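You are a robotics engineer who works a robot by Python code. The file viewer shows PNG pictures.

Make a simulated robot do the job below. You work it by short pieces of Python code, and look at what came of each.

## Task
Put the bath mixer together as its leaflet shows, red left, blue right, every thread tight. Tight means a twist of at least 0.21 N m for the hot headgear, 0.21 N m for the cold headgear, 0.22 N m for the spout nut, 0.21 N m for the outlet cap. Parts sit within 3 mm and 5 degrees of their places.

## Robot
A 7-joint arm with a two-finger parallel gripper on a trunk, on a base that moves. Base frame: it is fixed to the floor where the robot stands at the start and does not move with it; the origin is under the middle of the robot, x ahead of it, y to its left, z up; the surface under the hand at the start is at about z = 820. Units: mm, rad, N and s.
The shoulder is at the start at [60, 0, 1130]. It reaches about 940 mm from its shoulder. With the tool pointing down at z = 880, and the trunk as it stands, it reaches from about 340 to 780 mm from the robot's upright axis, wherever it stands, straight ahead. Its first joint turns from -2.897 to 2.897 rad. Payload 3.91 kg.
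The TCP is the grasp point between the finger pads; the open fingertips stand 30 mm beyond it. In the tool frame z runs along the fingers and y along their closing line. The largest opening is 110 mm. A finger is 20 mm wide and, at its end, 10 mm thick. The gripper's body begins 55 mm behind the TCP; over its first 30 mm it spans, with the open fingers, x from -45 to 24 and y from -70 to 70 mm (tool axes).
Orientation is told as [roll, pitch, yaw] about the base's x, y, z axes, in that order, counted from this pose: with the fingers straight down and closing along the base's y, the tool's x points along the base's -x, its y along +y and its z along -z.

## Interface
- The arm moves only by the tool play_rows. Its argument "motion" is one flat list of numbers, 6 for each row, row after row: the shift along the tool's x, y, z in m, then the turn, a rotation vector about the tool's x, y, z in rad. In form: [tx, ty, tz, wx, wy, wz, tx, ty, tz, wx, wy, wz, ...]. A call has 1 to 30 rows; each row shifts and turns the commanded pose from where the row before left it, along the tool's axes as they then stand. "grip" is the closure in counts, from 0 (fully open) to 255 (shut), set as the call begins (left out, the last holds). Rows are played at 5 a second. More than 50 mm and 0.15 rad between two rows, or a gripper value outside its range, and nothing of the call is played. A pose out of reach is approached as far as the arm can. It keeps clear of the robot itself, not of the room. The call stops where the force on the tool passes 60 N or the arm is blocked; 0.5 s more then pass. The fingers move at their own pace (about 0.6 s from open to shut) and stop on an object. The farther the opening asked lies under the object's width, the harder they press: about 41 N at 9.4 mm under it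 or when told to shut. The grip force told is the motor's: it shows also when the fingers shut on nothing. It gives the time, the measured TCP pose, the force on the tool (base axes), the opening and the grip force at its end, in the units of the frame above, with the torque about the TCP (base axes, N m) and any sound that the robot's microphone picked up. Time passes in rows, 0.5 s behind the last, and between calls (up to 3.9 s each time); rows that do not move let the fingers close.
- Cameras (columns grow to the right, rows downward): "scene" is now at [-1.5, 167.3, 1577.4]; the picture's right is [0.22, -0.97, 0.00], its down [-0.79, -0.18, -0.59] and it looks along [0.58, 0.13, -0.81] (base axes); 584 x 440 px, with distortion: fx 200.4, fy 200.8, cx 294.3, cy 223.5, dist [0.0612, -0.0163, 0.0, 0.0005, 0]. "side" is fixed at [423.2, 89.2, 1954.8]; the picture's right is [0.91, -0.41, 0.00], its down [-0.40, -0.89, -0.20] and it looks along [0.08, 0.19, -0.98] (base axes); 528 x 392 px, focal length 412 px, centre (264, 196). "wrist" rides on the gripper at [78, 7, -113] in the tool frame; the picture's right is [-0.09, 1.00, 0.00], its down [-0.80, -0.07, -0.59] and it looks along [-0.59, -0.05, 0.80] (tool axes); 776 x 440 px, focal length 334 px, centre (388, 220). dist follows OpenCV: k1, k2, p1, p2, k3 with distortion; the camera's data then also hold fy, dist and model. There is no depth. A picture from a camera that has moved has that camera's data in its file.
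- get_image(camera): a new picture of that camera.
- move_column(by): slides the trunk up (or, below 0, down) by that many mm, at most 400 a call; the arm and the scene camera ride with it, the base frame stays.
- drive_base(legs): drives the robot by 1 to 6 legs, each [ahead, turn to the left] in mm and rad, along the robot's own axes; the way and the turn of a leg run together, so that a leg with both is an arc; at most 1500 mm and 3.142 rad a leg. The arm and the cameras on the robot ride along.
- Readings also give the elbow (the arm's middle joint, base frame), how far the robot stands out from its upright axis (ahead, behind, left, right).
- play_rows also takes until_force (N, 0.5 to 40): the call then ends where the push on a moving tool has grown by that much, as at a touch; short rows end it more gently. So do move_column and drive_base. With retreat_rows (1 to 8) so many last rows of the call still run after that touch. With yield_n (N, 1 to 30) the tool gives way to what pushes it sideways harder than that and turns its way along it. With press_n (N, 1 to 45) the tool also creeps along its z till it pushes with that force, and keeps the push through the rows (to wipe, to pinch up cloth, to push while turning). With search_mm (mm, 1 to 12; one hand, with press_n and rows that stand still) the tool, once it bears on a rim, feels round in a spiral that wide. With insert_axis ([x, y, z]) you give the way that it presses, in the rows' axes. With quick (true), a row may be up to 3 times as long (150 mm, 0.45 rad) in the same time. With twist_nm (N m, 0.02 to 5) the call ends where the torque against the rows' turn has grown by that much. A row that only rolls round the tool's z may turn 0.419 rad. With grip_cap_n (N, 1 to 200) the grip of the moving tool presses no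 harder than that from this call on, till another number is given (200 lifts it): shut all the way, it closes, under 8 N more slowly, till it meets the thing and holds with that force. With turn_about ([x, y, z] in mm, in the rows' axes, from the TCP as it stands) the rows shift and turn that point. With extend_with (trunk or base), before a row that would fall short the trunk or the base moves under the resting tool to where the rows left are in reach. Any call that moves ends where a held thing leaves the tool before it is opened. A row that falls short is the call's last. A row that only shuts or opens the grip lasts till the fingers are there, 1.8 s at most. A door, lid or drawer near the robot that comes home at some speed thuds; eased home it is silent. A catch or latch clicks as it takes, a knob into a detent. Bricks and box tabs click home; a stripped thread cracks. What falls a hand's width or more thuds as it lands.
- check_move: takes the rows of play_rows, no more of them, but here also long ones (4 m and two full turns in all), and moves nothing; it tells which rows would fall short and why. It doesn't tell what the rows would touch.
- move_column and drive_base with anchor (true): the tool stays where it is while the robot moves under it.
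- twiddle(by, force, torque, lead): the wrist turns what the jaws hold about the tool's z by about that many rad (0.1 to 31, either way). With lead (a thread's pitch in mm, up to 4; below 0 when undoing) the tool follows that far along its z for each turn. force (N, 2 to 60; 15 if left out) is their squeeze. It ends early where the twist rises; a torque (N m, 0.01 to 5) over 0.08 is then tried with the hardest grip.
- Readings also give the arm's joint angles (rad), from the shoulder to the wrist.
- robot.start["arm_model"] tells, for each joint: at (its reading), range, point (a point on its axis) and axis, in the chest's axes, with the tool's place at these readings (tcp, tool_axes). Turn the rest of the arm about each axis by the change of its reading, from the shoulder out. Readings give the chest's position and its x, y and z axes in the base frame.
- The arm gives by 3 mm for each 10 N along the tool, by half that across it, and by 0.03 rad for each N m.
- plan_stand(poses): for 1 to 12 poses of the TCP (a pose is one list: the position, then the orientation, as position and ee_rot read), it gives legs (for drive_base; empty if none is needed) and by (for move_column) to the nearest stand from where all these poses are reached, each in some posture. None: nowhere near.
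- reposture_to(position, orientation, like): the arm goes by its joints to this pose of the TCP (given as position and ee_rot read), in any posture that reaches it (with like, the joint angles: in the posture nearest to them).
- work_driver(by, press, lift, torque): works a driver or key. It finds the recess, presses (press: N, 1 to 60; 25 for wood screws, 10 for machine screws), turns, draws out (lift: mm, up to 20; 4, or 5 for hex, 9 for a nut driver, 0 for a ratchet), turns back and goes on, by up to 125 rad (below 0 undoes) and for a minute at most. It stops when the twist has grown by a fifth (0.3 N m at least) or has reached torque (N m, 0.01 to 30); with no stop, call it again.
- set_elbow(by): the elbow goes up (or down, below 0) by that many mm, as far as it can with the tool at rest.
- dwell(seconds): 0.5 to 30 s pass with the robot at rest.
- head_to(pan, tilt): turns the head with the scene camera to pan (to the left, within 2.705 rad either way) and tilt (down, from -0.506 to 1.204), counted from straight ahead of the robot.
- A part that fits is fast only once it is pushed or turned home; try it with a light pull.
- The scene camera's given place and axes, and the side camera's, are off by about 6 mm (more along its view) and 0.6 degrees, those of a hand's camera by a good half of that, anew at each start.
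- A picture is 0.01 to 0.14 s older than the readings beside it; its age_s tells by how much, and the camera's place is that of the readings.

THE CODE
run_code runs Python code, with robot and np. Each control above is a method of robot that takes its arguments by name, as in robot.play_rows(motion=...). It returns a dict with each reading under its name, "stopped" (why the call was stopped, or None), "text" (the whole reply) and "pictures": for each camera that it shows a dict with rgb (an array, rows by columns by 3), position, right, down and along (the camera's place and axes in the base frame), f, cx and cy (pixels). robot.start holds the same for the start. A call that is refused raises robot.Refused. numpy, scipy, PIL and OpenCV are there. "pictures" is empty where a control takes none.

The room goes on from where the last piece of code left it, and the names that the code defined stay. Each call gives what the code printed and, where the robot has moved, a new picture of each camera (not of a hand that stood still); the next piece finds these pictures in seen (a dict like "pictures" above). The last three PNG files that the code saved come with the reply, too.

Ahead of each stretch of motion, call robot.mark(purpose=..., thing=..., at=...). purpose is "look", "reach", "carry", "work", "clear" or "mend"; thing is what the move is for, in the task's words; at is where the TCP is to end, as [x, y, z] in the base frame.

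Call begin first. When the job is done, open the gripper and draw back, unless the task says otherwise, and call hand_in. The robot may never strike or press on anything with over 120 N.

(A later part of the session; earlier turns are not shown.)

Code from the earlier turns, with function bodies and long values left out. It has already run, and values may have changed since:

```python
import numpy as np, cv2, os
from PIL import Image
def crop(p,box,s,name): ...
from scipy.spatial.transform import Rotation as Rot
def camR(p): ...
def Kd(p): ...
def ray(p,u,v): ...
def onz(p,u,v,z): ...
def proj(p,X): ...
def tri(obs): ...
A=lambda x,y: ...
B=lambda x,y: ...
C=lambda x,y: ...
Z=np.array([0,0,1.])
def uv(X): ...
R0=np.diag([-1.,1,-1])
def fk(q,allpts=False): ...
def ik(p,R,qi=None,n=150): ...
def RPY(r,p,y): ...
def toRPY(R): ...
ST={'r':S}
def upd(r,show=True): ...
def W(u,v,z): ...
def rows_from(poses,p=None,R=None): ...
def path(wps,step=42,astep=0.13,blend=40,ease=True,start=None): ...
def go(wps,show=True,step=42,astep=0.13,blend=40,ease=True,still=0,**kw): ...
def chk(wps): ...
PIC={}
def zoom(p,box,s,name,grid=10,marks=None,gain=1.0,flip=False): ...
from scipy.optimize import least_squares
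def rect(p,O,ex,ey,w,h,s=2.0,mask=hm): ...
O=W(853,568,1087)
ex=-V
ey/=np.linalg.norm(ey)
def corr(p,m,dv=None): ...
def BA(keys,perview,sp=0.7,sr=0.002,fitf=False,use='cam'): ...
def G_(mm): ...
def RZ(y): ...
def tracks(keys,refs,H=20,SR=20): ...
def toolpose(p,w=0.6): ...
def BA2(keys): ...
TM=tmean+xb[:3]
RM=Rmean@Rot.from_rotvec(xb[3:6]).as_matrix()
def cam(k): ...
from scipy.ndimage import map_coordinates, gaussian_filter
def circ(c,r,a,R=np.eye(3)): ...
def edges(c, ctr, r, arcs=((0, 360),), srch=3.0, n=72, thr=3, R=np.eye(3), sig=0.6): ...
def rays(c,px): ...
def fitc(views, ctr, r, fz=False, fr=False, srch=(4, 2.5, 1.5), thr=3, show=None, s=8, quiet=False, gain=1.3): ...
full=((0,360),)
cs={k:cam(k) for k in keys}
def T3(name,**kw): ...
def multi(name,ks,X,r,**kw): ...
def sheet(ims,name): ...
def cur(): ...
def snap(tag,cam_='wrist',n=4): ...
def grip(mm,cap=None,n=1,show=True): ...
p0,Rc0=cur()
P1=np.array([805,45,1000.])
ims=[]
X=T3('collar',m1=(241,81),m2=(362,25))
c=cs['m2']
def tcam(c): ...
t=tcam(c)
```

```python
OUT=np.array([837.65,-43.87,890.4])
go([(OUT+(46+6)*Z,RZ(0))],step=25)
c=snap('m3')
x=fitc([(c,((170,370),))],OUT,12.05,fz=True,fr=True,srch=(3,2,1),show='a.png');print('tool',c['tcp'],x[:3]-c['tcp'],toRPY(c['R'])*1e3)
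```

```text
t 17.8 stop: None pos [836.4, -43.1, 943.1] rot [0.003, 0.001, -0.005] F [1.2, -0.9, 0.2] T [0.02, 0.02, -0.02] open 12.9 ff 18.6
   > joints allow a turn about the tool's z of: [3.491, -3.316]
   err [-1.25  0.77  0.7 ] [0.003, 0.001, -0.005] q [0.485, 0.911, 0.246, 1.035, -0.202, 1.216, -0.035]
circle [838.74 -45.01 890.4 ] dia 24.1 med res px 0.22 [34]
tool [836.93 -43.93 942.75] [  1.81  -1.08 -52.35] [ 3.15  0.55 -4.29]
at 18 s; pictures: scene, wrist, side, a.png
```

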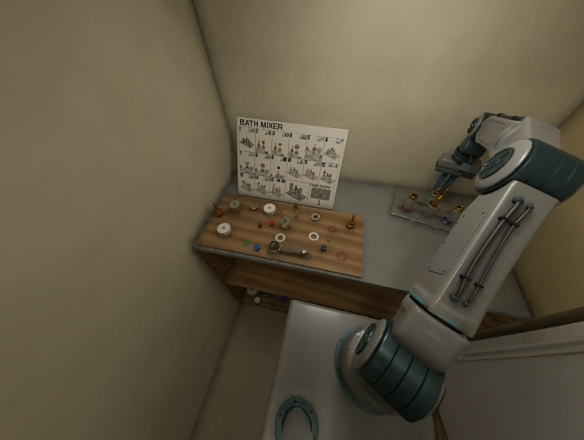

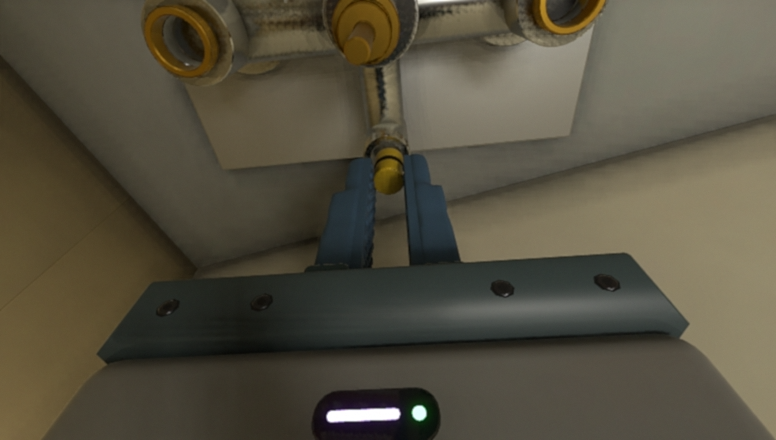

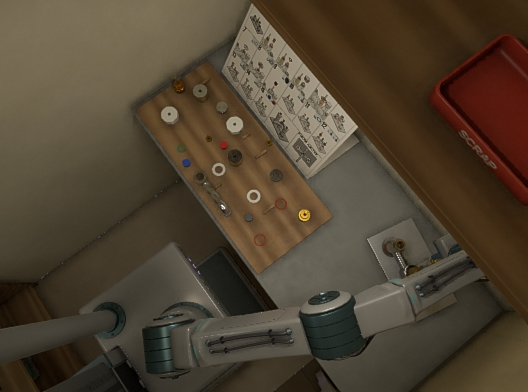

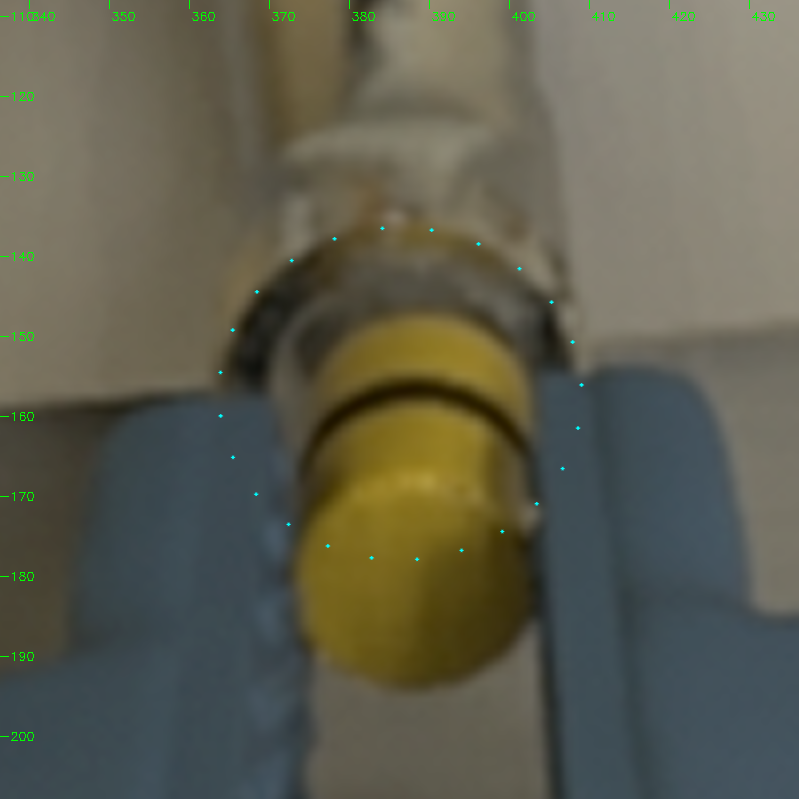

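```python
a=zoom(cs['m3'],(130,0,420,190),5,None,gain=1.4); b=zoom(cs['m3'],(400,0,690,190),5,None,gain=1.4)
Image.fromarray(a).save('a.png');Image.fromarray(b).save('b.png')
zoom(cs['m1'],(70,30,290,150),7,'c.png',gain=1.4)
```

```text
at 18 s; pictures: a.png, b.png, c.png
```

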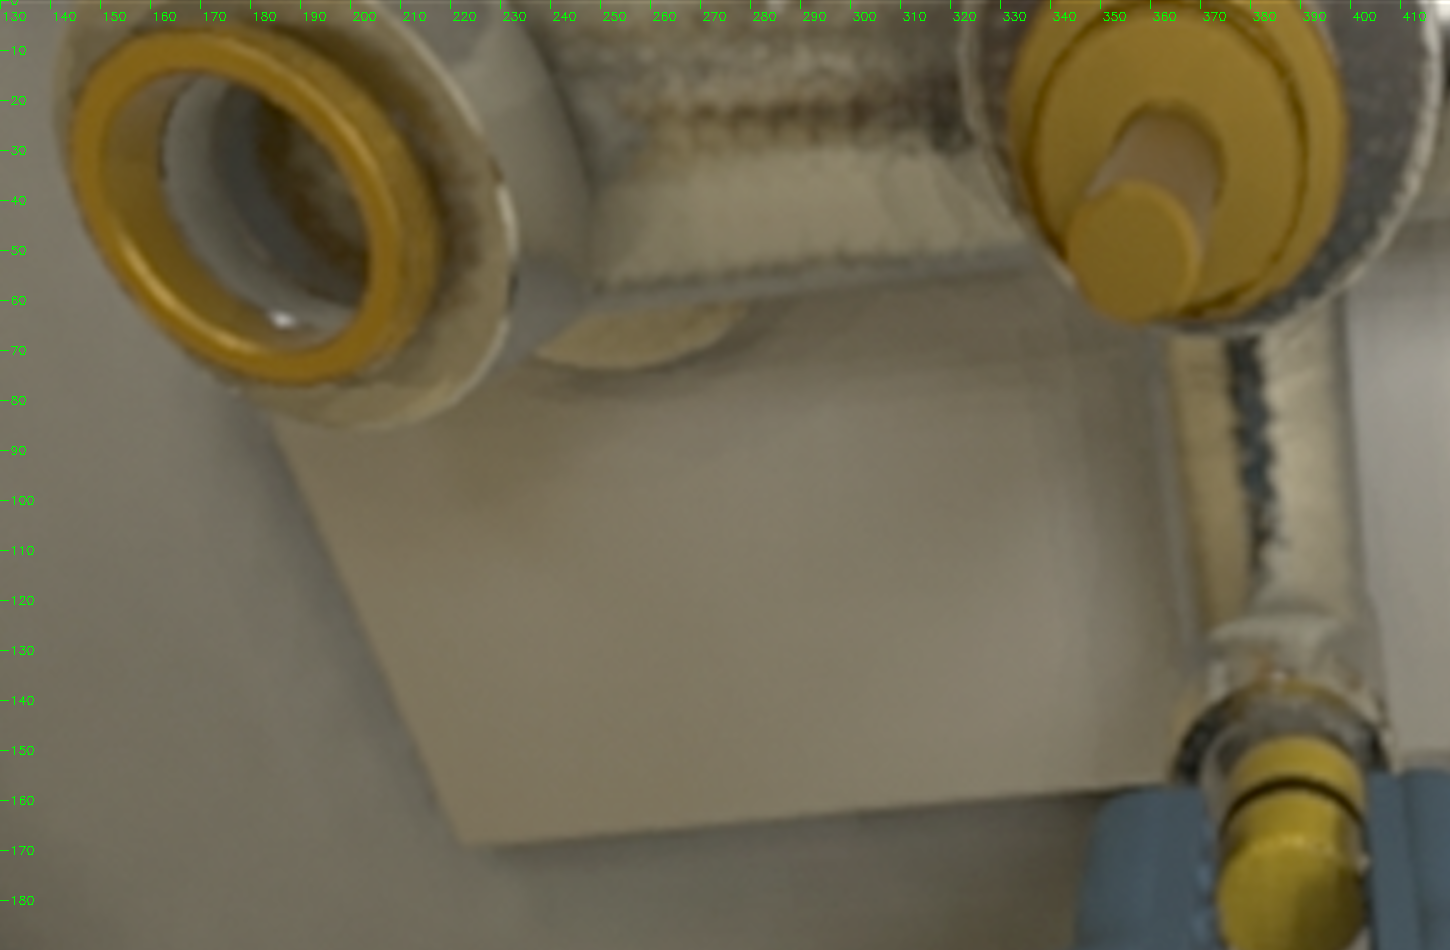

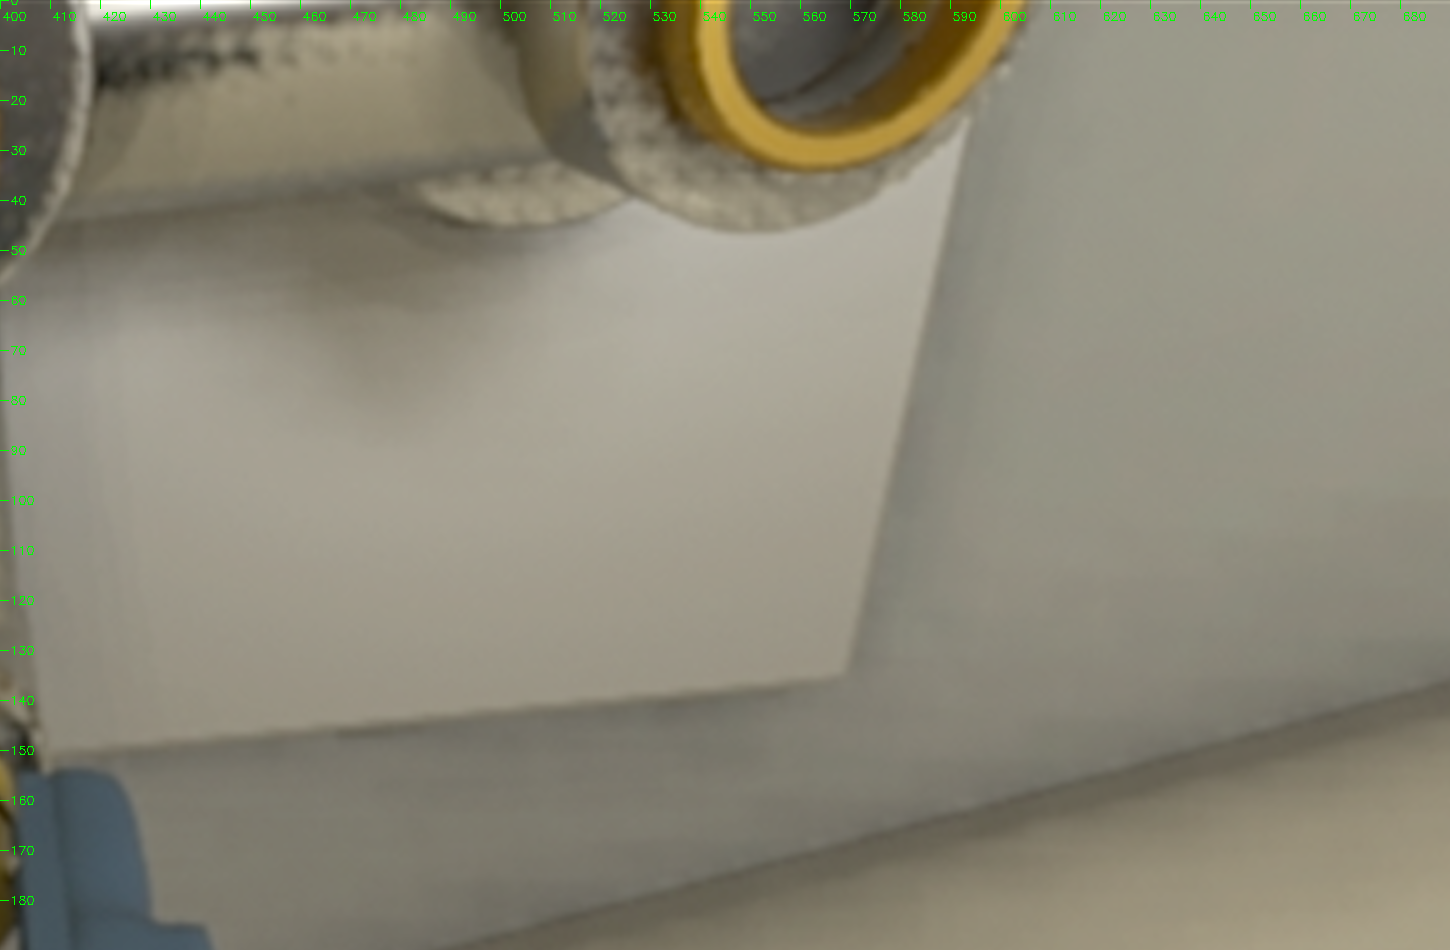

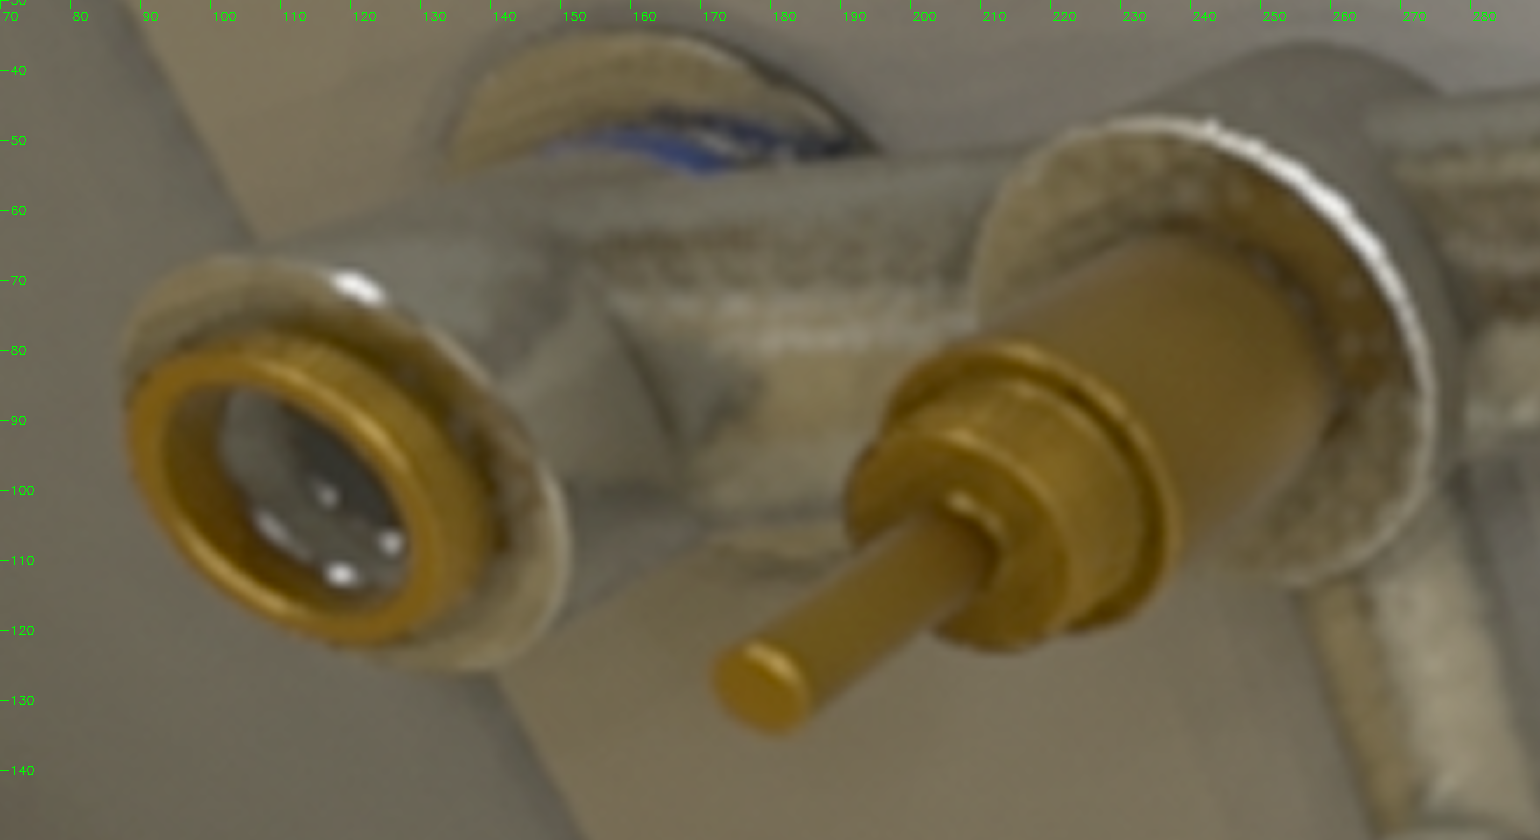

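```python
def handmask(op,extra=0):
    m=np.zeros((440,776),np.uint8); t=tcam({'rgb':None})
    cv2.fillPoly(m,[np.array([(0,440),(90,345),(140,275),(635,248),(694,325),(776,440)])],1)
    for s in(-1,1):
        for (z0,z1,tk) in((-31.5,-8,13),(-12,60,21)):
            pts=np.array([[x,s*(op/2+y),z] for x in(-12,12) for y in(-1,tk) for z in(z0,z1)]); cv2.fillConvexPoly(m,cv2.convexHull(proj(t,pts).astype(np.int32)),1)
    if extra:
        pts=np.vstack([circ([0,0,z],extra[0],np.arange(16)*np.pi/8) for z in extra[1:]]); cv2.fillConvexPoly(m,cv2.convexHull(proj(t,pts).astype(np.int32)),1)
    return m
MN=['x0','y0','psi','d','zo','ro','rb','zr','rr','zc','rc','s','zh','rho','rhi','zk','rk','zp','b','a','L']
MP=dict(x0=773.8,y0=-44.8,psi=0.012,d=64,zo=890.4,ro=12,rb=8,zr=967.6,rr=3,zc=890.2,rc=19.2,s=75,zh=903,rho=12.3,rhi=9.6,zk=897,rk=17.5,zp=832,b=88,a=50,L=123.5)
def MX(m,x,y,z):
    cp,sp=np.cos(m['psi']),np.sin(m['psi']); x,y,z=np.broadcast_arrays(x,y,z); return np.stack([m['x0']+cp*x-sp*y,m['y0']+sp*x+cp*y,z],-1).astype(float)
def feat(m,name,t):
    a=t*2*np.pi; Cc=lambda x,y,z,r:MX(m,x+r*np.cos(a),y+r*np.sin(a),z)
    sg=1 if name.startswith('hot') else -1
    if name=='bore':return Cc(m['d'],0,m['zo'],m['rb'])
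    if name=='outlet':return Cc(m['d'],0,m['zo'],m['ro'])
    if name=='rod':return Cc(0,0,m['zr'],m['rr'])
    if name=='collar':return Cc(0,0,m['zc'],m['rc'])
    if name in('hot_o','cold_o'):return Cc(0,sg*m['s'],m['zh'],m['rho'])
    if name in('hot_i','cold_i'):return Cc(0,sg*m['s'],m['zh'],m['rhi'])
    if name in('hot_k','cold_k'):return Cc(0,sg*m['s'],m['zk'],m['rk'])
    if name=='back':return MX(m,m['b'],(2*t-1)*m['L'],m['zp'])
    if name=='front':return MX(m,-m['a'],(2*t-1)*m['L'],m['zp'])
    if name=='left':return MX(m,-m['a']+t*(m['a']+m['b']),m['L'],m['zp'])
    if name=='right':return MX(m,-m['a']+t*(m['a']+m['b']),-m['L'],m['zp'])
def pj(pos,Rc,X): Xc=(X-pos)@Rc; return Xc[:,:2]/Xc[:,2:]*334+[388,220]
def shifted(c,dv):
    Rd=Rot.from_rotvec(dv[3:]).as_matrix(); Rt=Rd@c['R']; t=c['tcp']+dv[:3]; Rc=Rt@RM
    return dict(rgb=c['rgb'],position=t+Rt@TM,right=Rc[:,0],down=Rc[:,1],along=Rc[:,2],f=334.,cx=388.,cy=220.,tcp=t,R=Rt)
def measure(c,img,mask,m,name,srch,thr=3.5):
    n=100 if name in('back','left','right','front') else 48; t=(np.arange(n)+.5)/n; pos,Rc=c['position'],camR(c)
    X=feat(m,name,t); q=pj(pos,Rc,X); tt=pj(pos,Rc,feat(m,name,t+1e-3))-q; nn=np.c_[tt[:,1],-tt[:,0]]; nn/=np.linalg.norm(nn,axis=1)[:,None]
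    ok=(q[:,0]>5)&(q[:,0]<770)&(q[:,1]>5)&(q[:,1]<434)&((X-pos)@Rc[:,2]>20); ok[ok]&=mask[q[ok,1].astype(int),q[ok,0].astype(int)]==0
    s=np.arange(-srch,srch+.01,0.1); out=[]
    for i in np.where(ok)[0]:
        pts=q[i]+s[:,None]*nn[i]; f=lambda o:np.stack([map_coordinates(img[...,ch],(pts+o*nn[i]).T[::-1],order=1) for ch in range(3)],1)
        g=np.linalg.norm(f(0.7)-f(-0.7),axis=1); j=g.argmax()
        if g[j]<thr or j<2 or j>len(s)-3: continue
        mm=(np.abs(s-s[j])<=1.0); w=np.clip(g[mm]-0.6*g[j],0,None); out.append((t[i],*(q[i]+(s[mm]@w/w.sum())*nn[i]),*nn[i]))
    return np.array(out).reshape(-1,5)
def mixfit(views,free=(),srch=(3.5,2,1.5),show=None,sp=0.5,sr=0.0012,verbose=True):
    # views: {tag:(names,mask)}
    m=dict(MP); tags=list(views); base={k:cam(k) for k in tags}; dv={k:np.zeros(6) for k in tags}
    imgs={k:gaussian_filter(base[k]['rgb'].astype(float),(.6,.6,0)) for k in tags}
    for s_ in srch:
        ME={k:{n:measure(shifted(base[k],dv[k]),imgs[k],views[k][1],m,n,s_) for n in views[k][0]} for k in tags}
        def res(x):
            mm=dict(m);mm.update(zip(free,x));o=[]
            for j,k in enumerate(tags):
                c=shifted(base[k],x[len(free)+6*j:][:6]);Rc=np.array([c['right'],c['down'],c['along']]).T
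                for n,E in ME[k].items():
                    if len(E): o.append(((pj(c['position'],Rc,feat(mm,n,E[:,0]))-E[:,1:3])*E[:,3:]).sum(1))
            o=np.concatenate(o); res.o=o; o=np.sign(o)*np.sqrt(np.log1p((o/0.35)**2))*0.35/0.6
            return np.r_[o,(x[len(free):].reshape(-1,6)/[sp,sp,sp,sr,sr,sr]).ravel(),[(x[i]-MP[f])/(3 if f!='psi' else .05) for i,f in enumerate(free)]]
        x0=np.r_[[m[f] for f in free],np.concatenate([dv[k] for k in tags])]
        so=least_squares(res,x0,x_scale=np.r_[[1 if f!='psi' else .005 for f in free],[1,1,1,.003,.003,.003]*len(tags)],diff_step=None); res(so.x)
        m.update(zip(free,so.x))
        for j,k in enumerate(tags): dv[k]=so.x[len(free)+6*j:][:6]
    if verbose:
        print('n',len(res.o),'med px',np.median(np.abs(res.o)).round(2))
        for k in tags: print('  ',k,dv[k]*[1,1,1,1e3,1e3,1e3])
        if free: print({f:round(float(m[f]),4 if f=='psi' else 2) for f in free})
    out={k:shifted(base[k],dv[k]) for k in tags}
    if show:
        sheet([zoom(out[k],(60,0,700,210),2.8,None,marks=[pj(out[k]['position'],camR(out[k]),feat(m,n,np.arange(40)/40)) for n in views[k][0]],gain=1.3) for k in tags],show)
    return m,out
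ALL=['bore','outlet','rod','collar','hot_o','cold_o','hot_i','cold_i','hot_k','cold_k','back','left','right']
hk=handmask(13,(8,-23,-47))
m,oc=mixfit({k:(ALL,hk) for k in('m1','m2','m3')},free=[n for n in MN if n!='a'],srch=(3.5,2.5,2,1.5),show='a.png')
c=oc['m3']; print('tcp',c['tcp'],'outlet',MX(m,m['d'],0,m['zo']),MX(m,m['d'],0,m['zo'])-c['tcp'],toRPY(c['R'])*1e3)
```

```text
n 1614 med px 0.21
   m1 [ 0.27 -0.19 -0.22  0.19  1.04  0.73]
   m2 [-0.22 -0.36  0.82  2.02 -0.94 -0.67]
   m3 [-0.05  0.55 -0.64  2.38 -0.57  0.02]
{'x0': 773.84, 'y0': -44.9, 'psi': 0.011, 'd': 64.28, 'zo': 889.68, 'ro': 12.04, 'rb': 8.04, 'zr': 967.37, 'rr': 3.01, 'zc': 890.04, 'rc': 18.61, 's': 75.38, 'zh': 905.22, 'rho': 12.27, 'rhi': 9.66, 'zk': 897.01, 'rk': 18.05, 'zp': 832.33, 'b': 88.94, 'L': 123.86}
tcp [836.88 -43.38 942.11] outlet [838.12 -44.19 889.68] [  1.24  -0.81 -52.43] [ 5.53 -0.01 -4.28]
at 18 s; pictures: a.png
```

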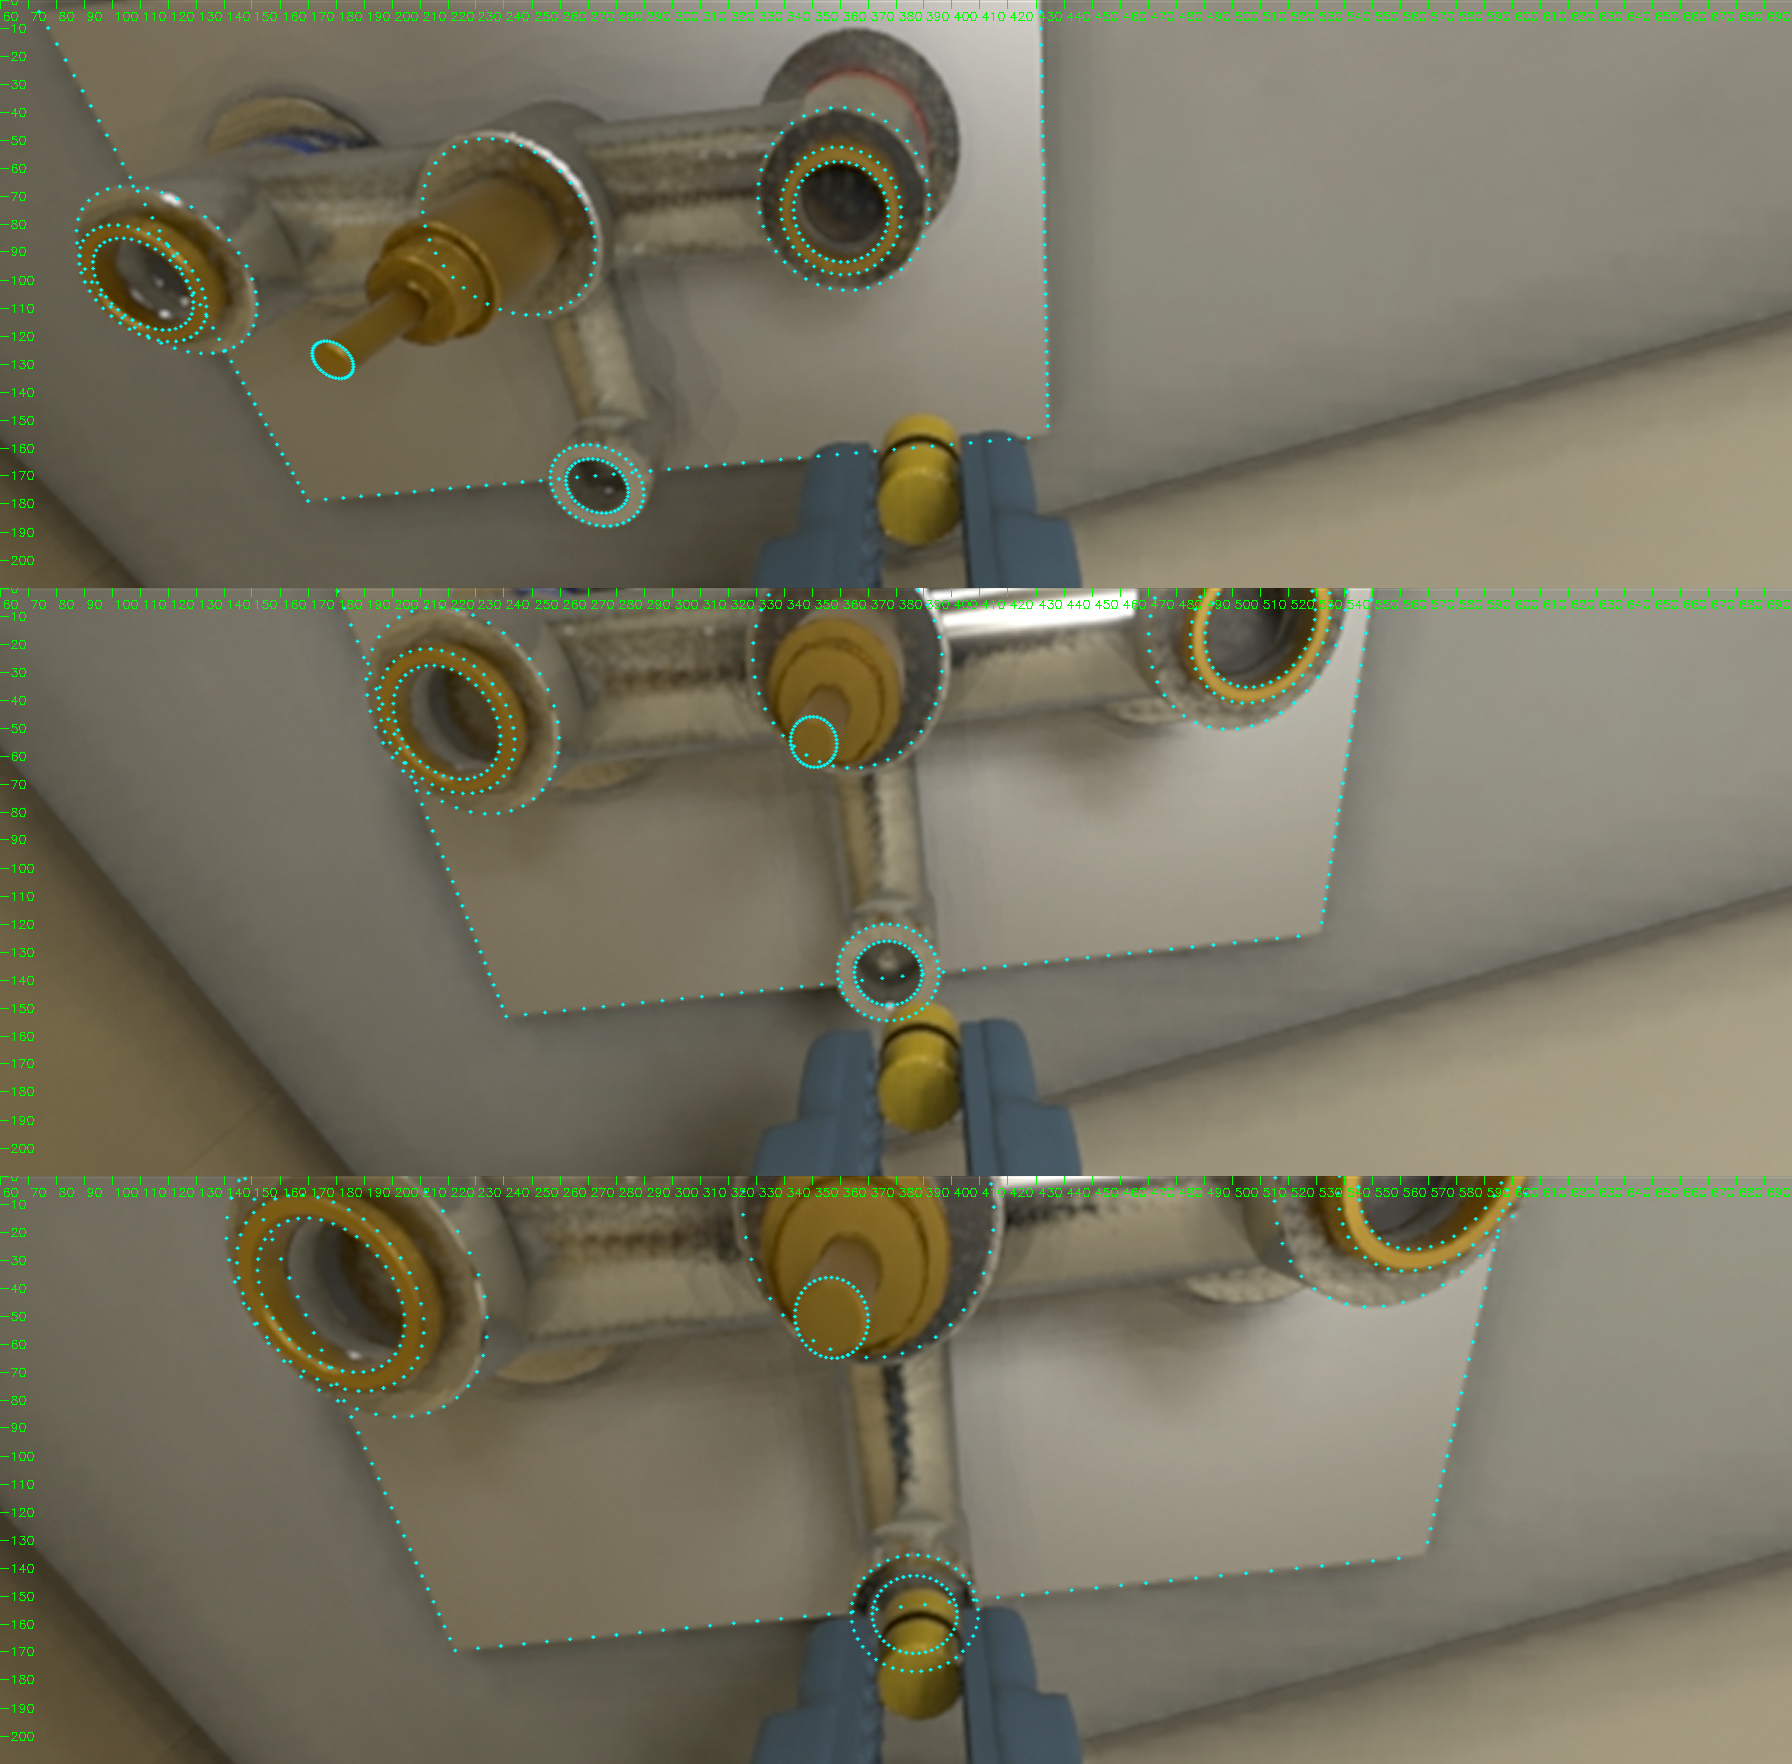

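```python
MP.update(m)
def loc(tag,names=None,mask=None,show=None,snapit=True,srch=(3.5,2,1.5),extra=0):
    if snapit: snap(tag)
    if mask is None: mask=handmask(PIC[tag]['open'],extra)
    _,o=mixfit({tag:(names or VIS,mask)},show=show,srch=srch); c=o[tag]; cs[tag]=c
    if snapit or ST['fused'][0] is ST['r']: ST['fused']=(ST['r'],c['tcp'],c['R'])
    print('   tcp',c['tcp'],'rpy mrad',toRPY(c['R'])*1e3); return c
VIS=list(ALL)
OUT=MX(MP,MP['d'],0,MP['zo']); POST=MX(MP,0,0,MP['zc']); HOT=MX(MP,0,MP['s'],MP['zh']); COLD=MX(MP,0,-MP['s'],MP['zh'])
c=loc('m3',snapit=False,mask=hk)
def XY(P,z): return np.array([P[0],P[1],z],float)
robot.mark(purpose='carry',thing='yellow cartridge',at=XY(OUT,922).tolist())
go([(XY(OUT,939.5),RZ(0)),(XY(OUT,920.7),RZ(0))],step=3,blend=0,ease=False,until_force=6)
c=loc('m4',mask=hk,show='a.png')
zoom(c,(340,110,440,210),8,'b.png',gain=1.4)
```

```text
n 421 med px 0.24
   m3 [-0.05  0.55 -0.64  2.39 -0.58 -0.01]
   tcp [836.88 -43.38 942.11] rpy mrad [ 5.54 -0.02 -4.3 ]
t 19.6 stop: None pos [839.3, -45.0, 924.7] rot [-0.005, -0.004, 0.005] F [-0.7, 0.6, 4.7] T [0.0, 0.0, -0.02] open 12.9 ff 17.9
   > joints allow a turn about the tool's z of: [3.491, -3.316]
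   err [ 1.18 -0.81  4.  ] [-0.005, -0.004, 0.005] q [0.482, 0.932, 0.237, 1.049, -0.211, 1.178, -0.038]
n 381 med px 0.22
   m4 [-0.58  0.18 -0.07  2.82 -1.05 -0.6 ]
   tcp [838.48 -44.73 924.01] rpy mrad [-2.86 -5.28  4.29]
at 20 s; pictures: scene, wrist, side, a.png, b.png
```

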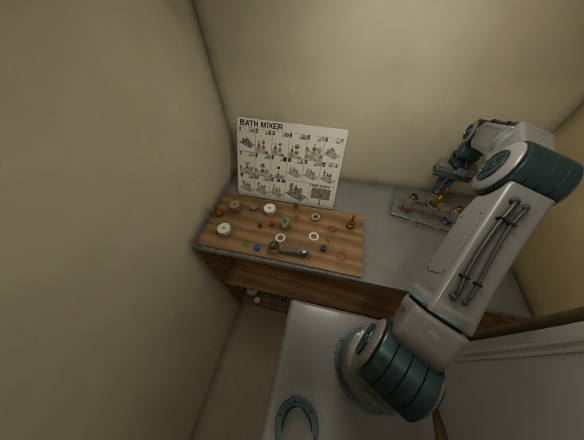

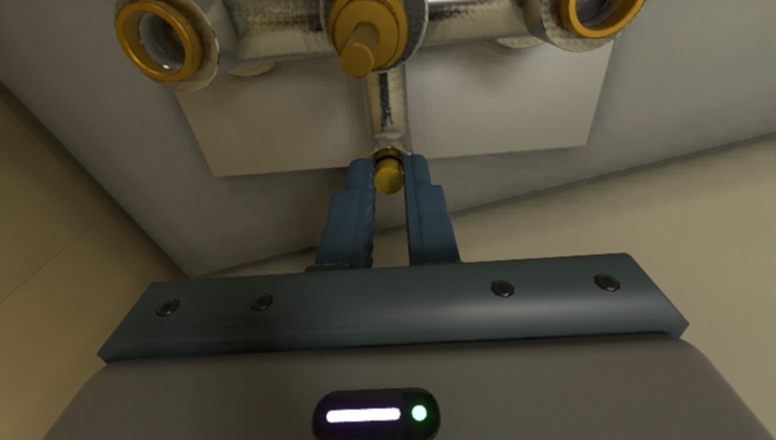

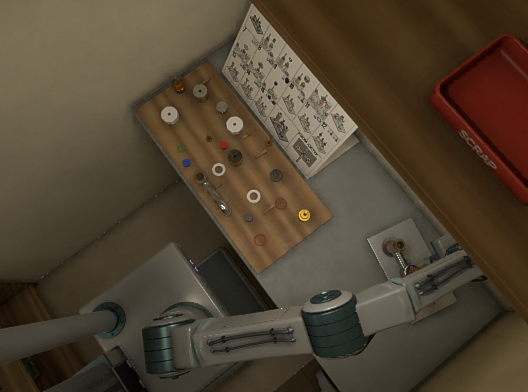

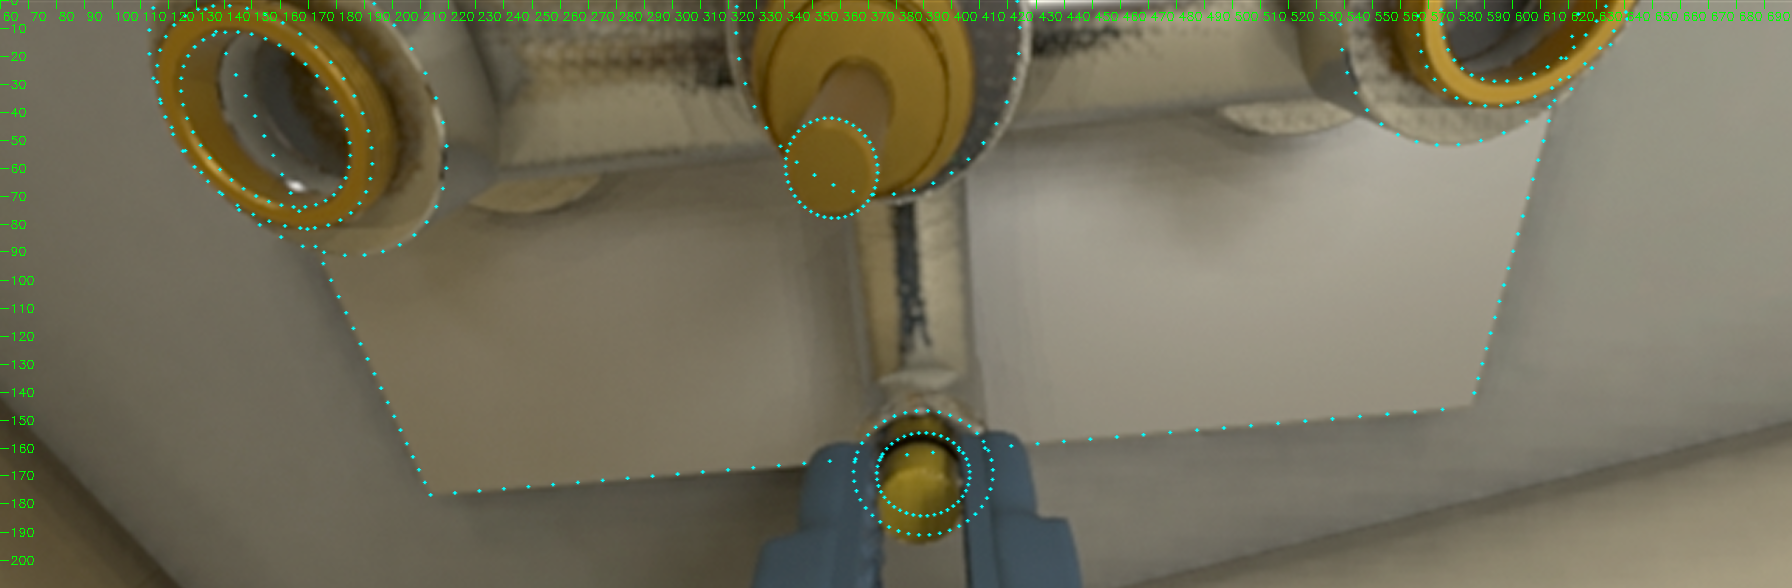

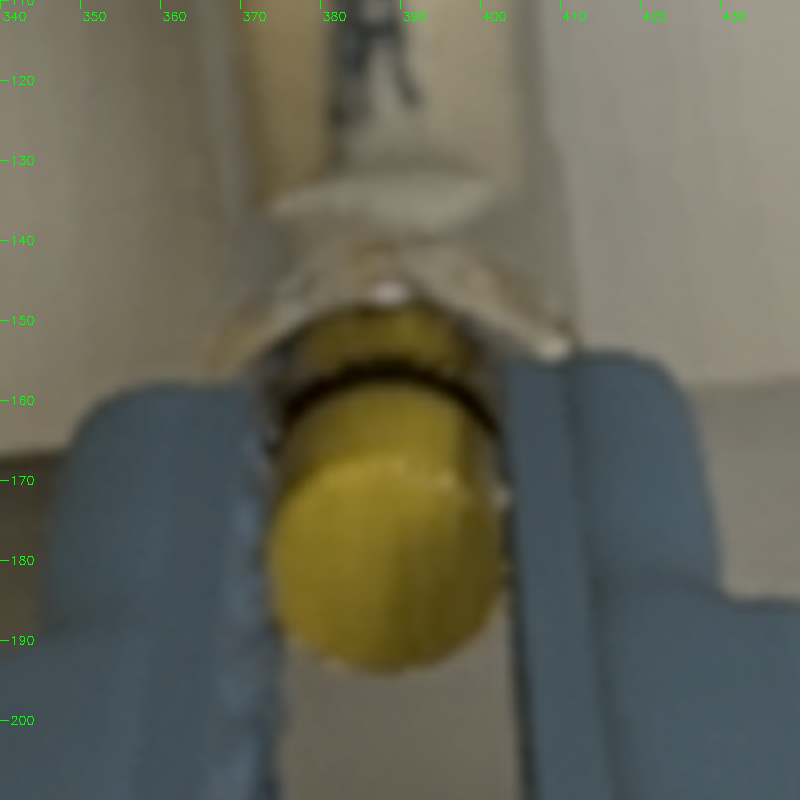

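```python
def push(d,n=None,show=True,**kw):
    n=n or max(1,int(np.ceil(abs(d)/2))); p,R=cur(); v=R.T@np.array([0,0,-d/n/1000])
    return upd(robot.play_rows(motion=[float(a) for a in list(v)+[0,0,0]]*n+[0.]*12,**kw),show)
robot.mark(purpose='work',thing='yellow cartridge',at=XY(OUT,921).tolist())
push(3.5,until_force=12)
c=loc('m5',mask=hk)
t=tcam(c); xt=fitc([(t,((20,160),(200,340)))],[0,0,-23.7],7.1,fz=True)
zoom(c,(340,110,440,210),8,'b.png',gain=1.4)
```

```text
t 20.6 stop: None pos [839.4, -44.9, 924.5] rot [-0.005, -0.004, 0.005] F [-2.1, -0.1, 10.2] T [0.01, 0.07, -0.03] open 12.9 ff 18.8
   > mean force: [-2.38, -0.11, 9.58]
   > joints allow a turn about the tool's z of: [3.491, -3.316]
n 377 med px 0.24
   m5 [-0.57  0.17 -0.07  2.69 -0.84 -1.03]
   tcp [838.68 -44.55 923.86] rpy mrad [-3.27 -4.73  3.59]
circle [ -0.4    0.04 -23.7 ] dia 14.12 med res px 0.26 [53]
at 21 s; pictures: scene, wrist, side, b.png
```

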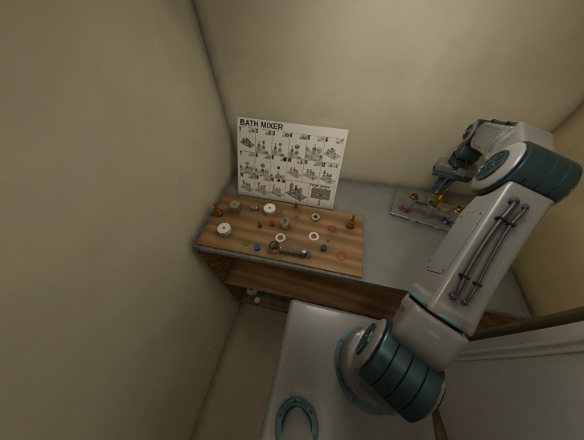

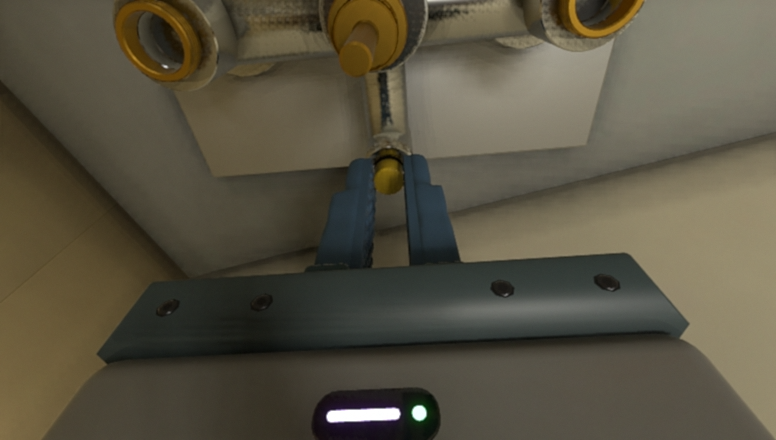

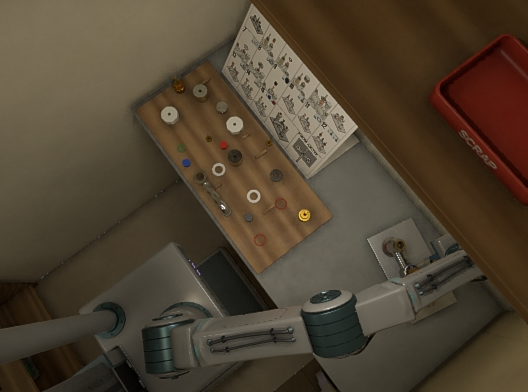

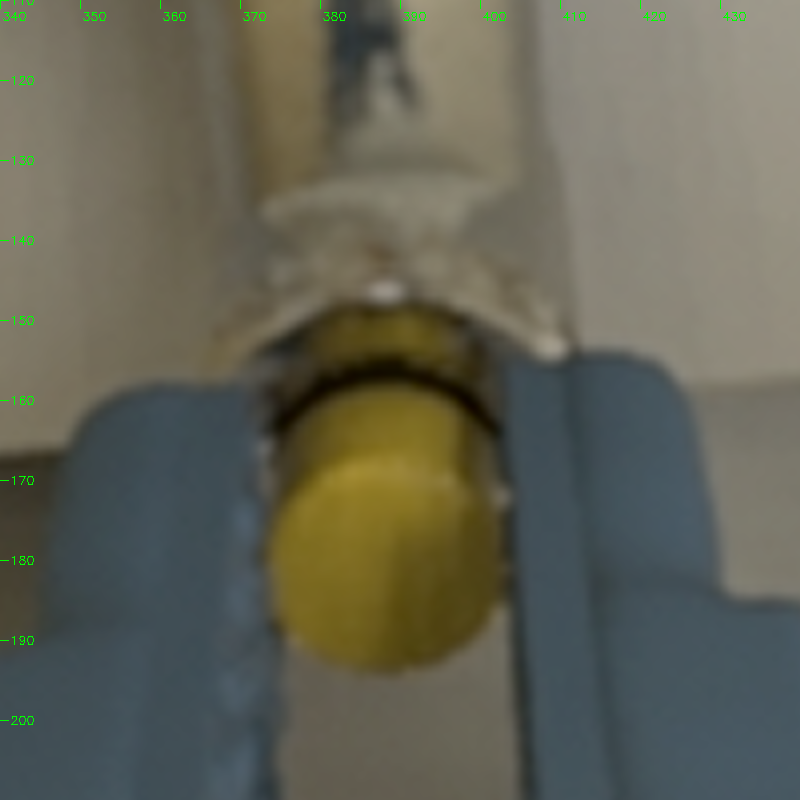

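```python
ims=[]
for k in('m1','m2'):
    c=oc[k]; q=proj(c,OUT); a=np.arange(36)*np.pi/18
    ims.append(zoom(c,(q[0]-22,q[1]-22,q[0]+22,q[1]+22),16,None,gain=1.4,marks=[proj(c,circ(OUT-12*Z,8,a))])[:700,:700])
Image.fromarray(np.hstack(ims)).save('a.png')
im,_=rect(PIC['L1'],O+ex*75+ey*30,ex,ey,210,95,s=9); Image.fromarray(im).save('b.png')
```

```text
at 21 s; pictures: a.png, b.png
```

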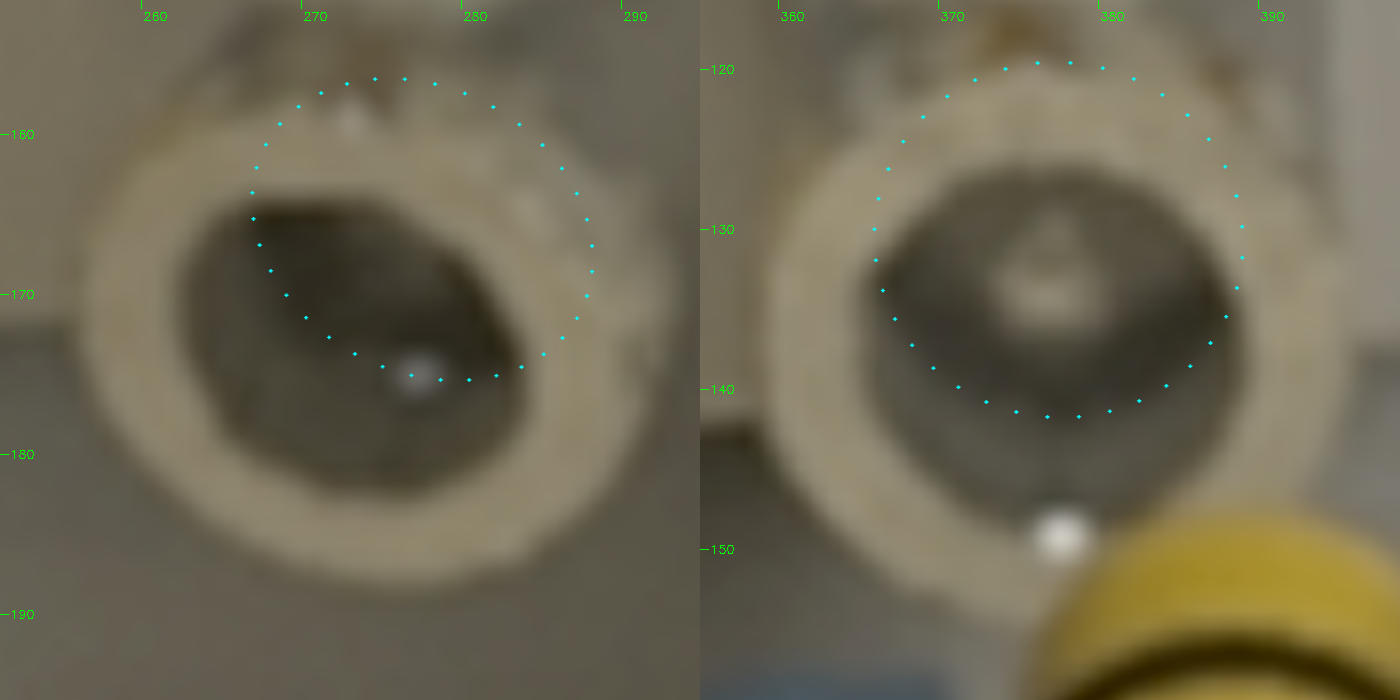

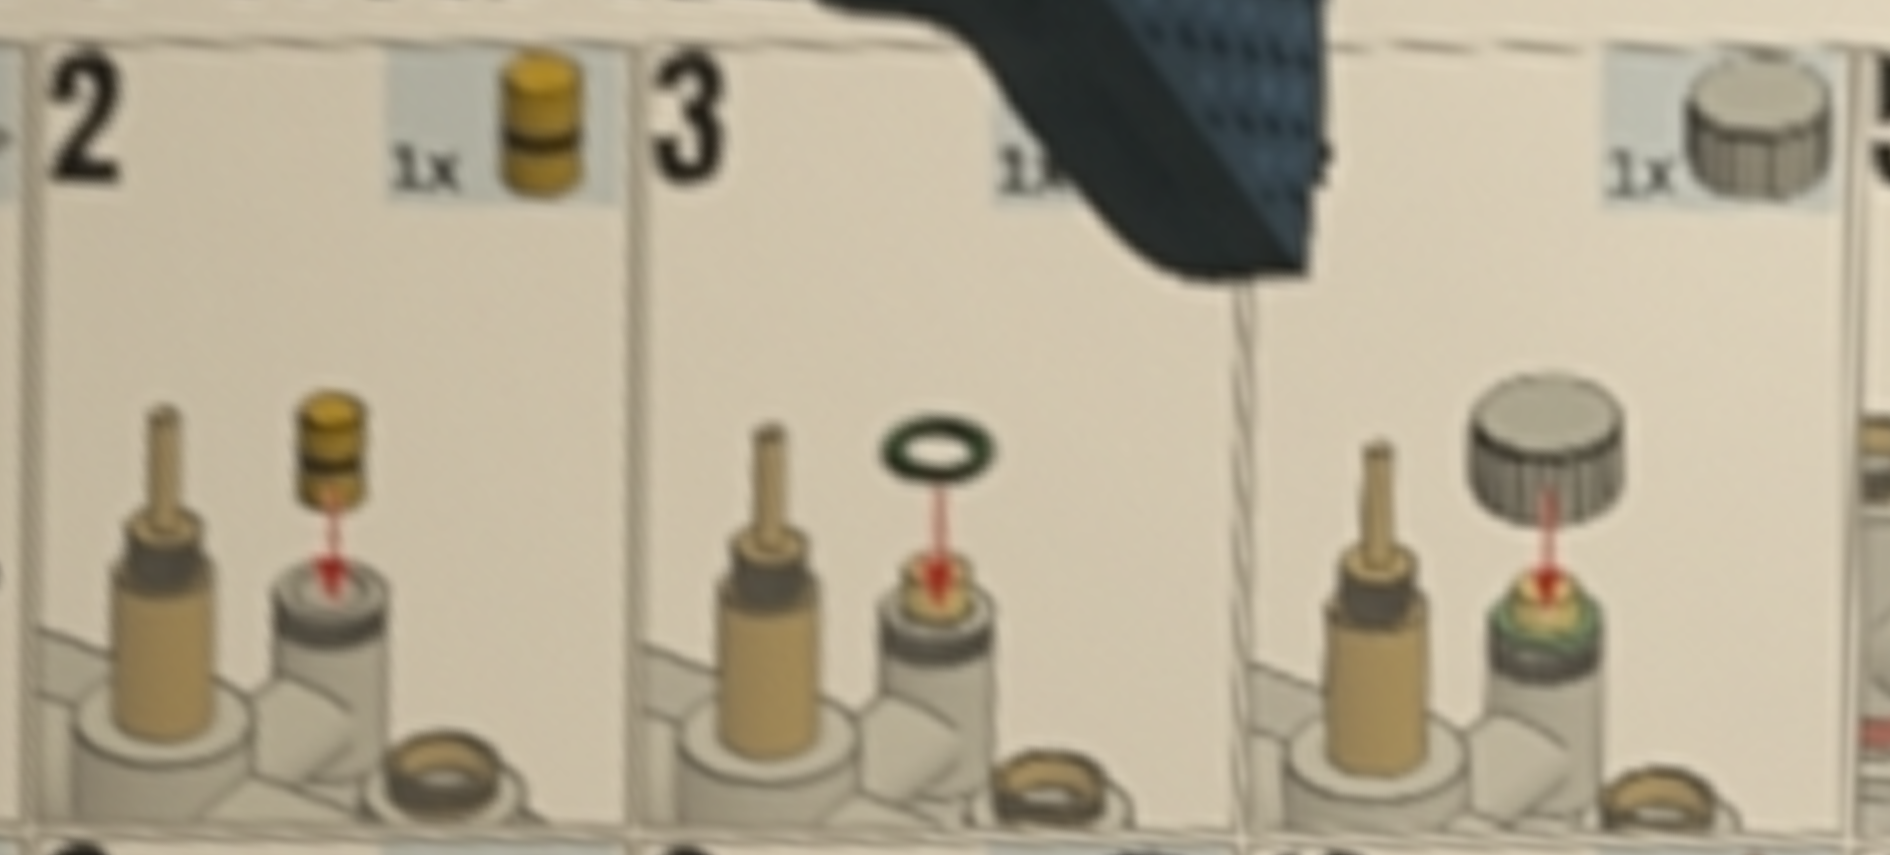

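```python
sd1=PIC['sd1']
zoom(sd1,(125,60,265,200),10,'a.png',gain=1.4)
zoom(sd1,(185,140,335,280),10,'b.png',gain=1.4)
```

```text
at 21 s; pictures: a.png, b.png
```

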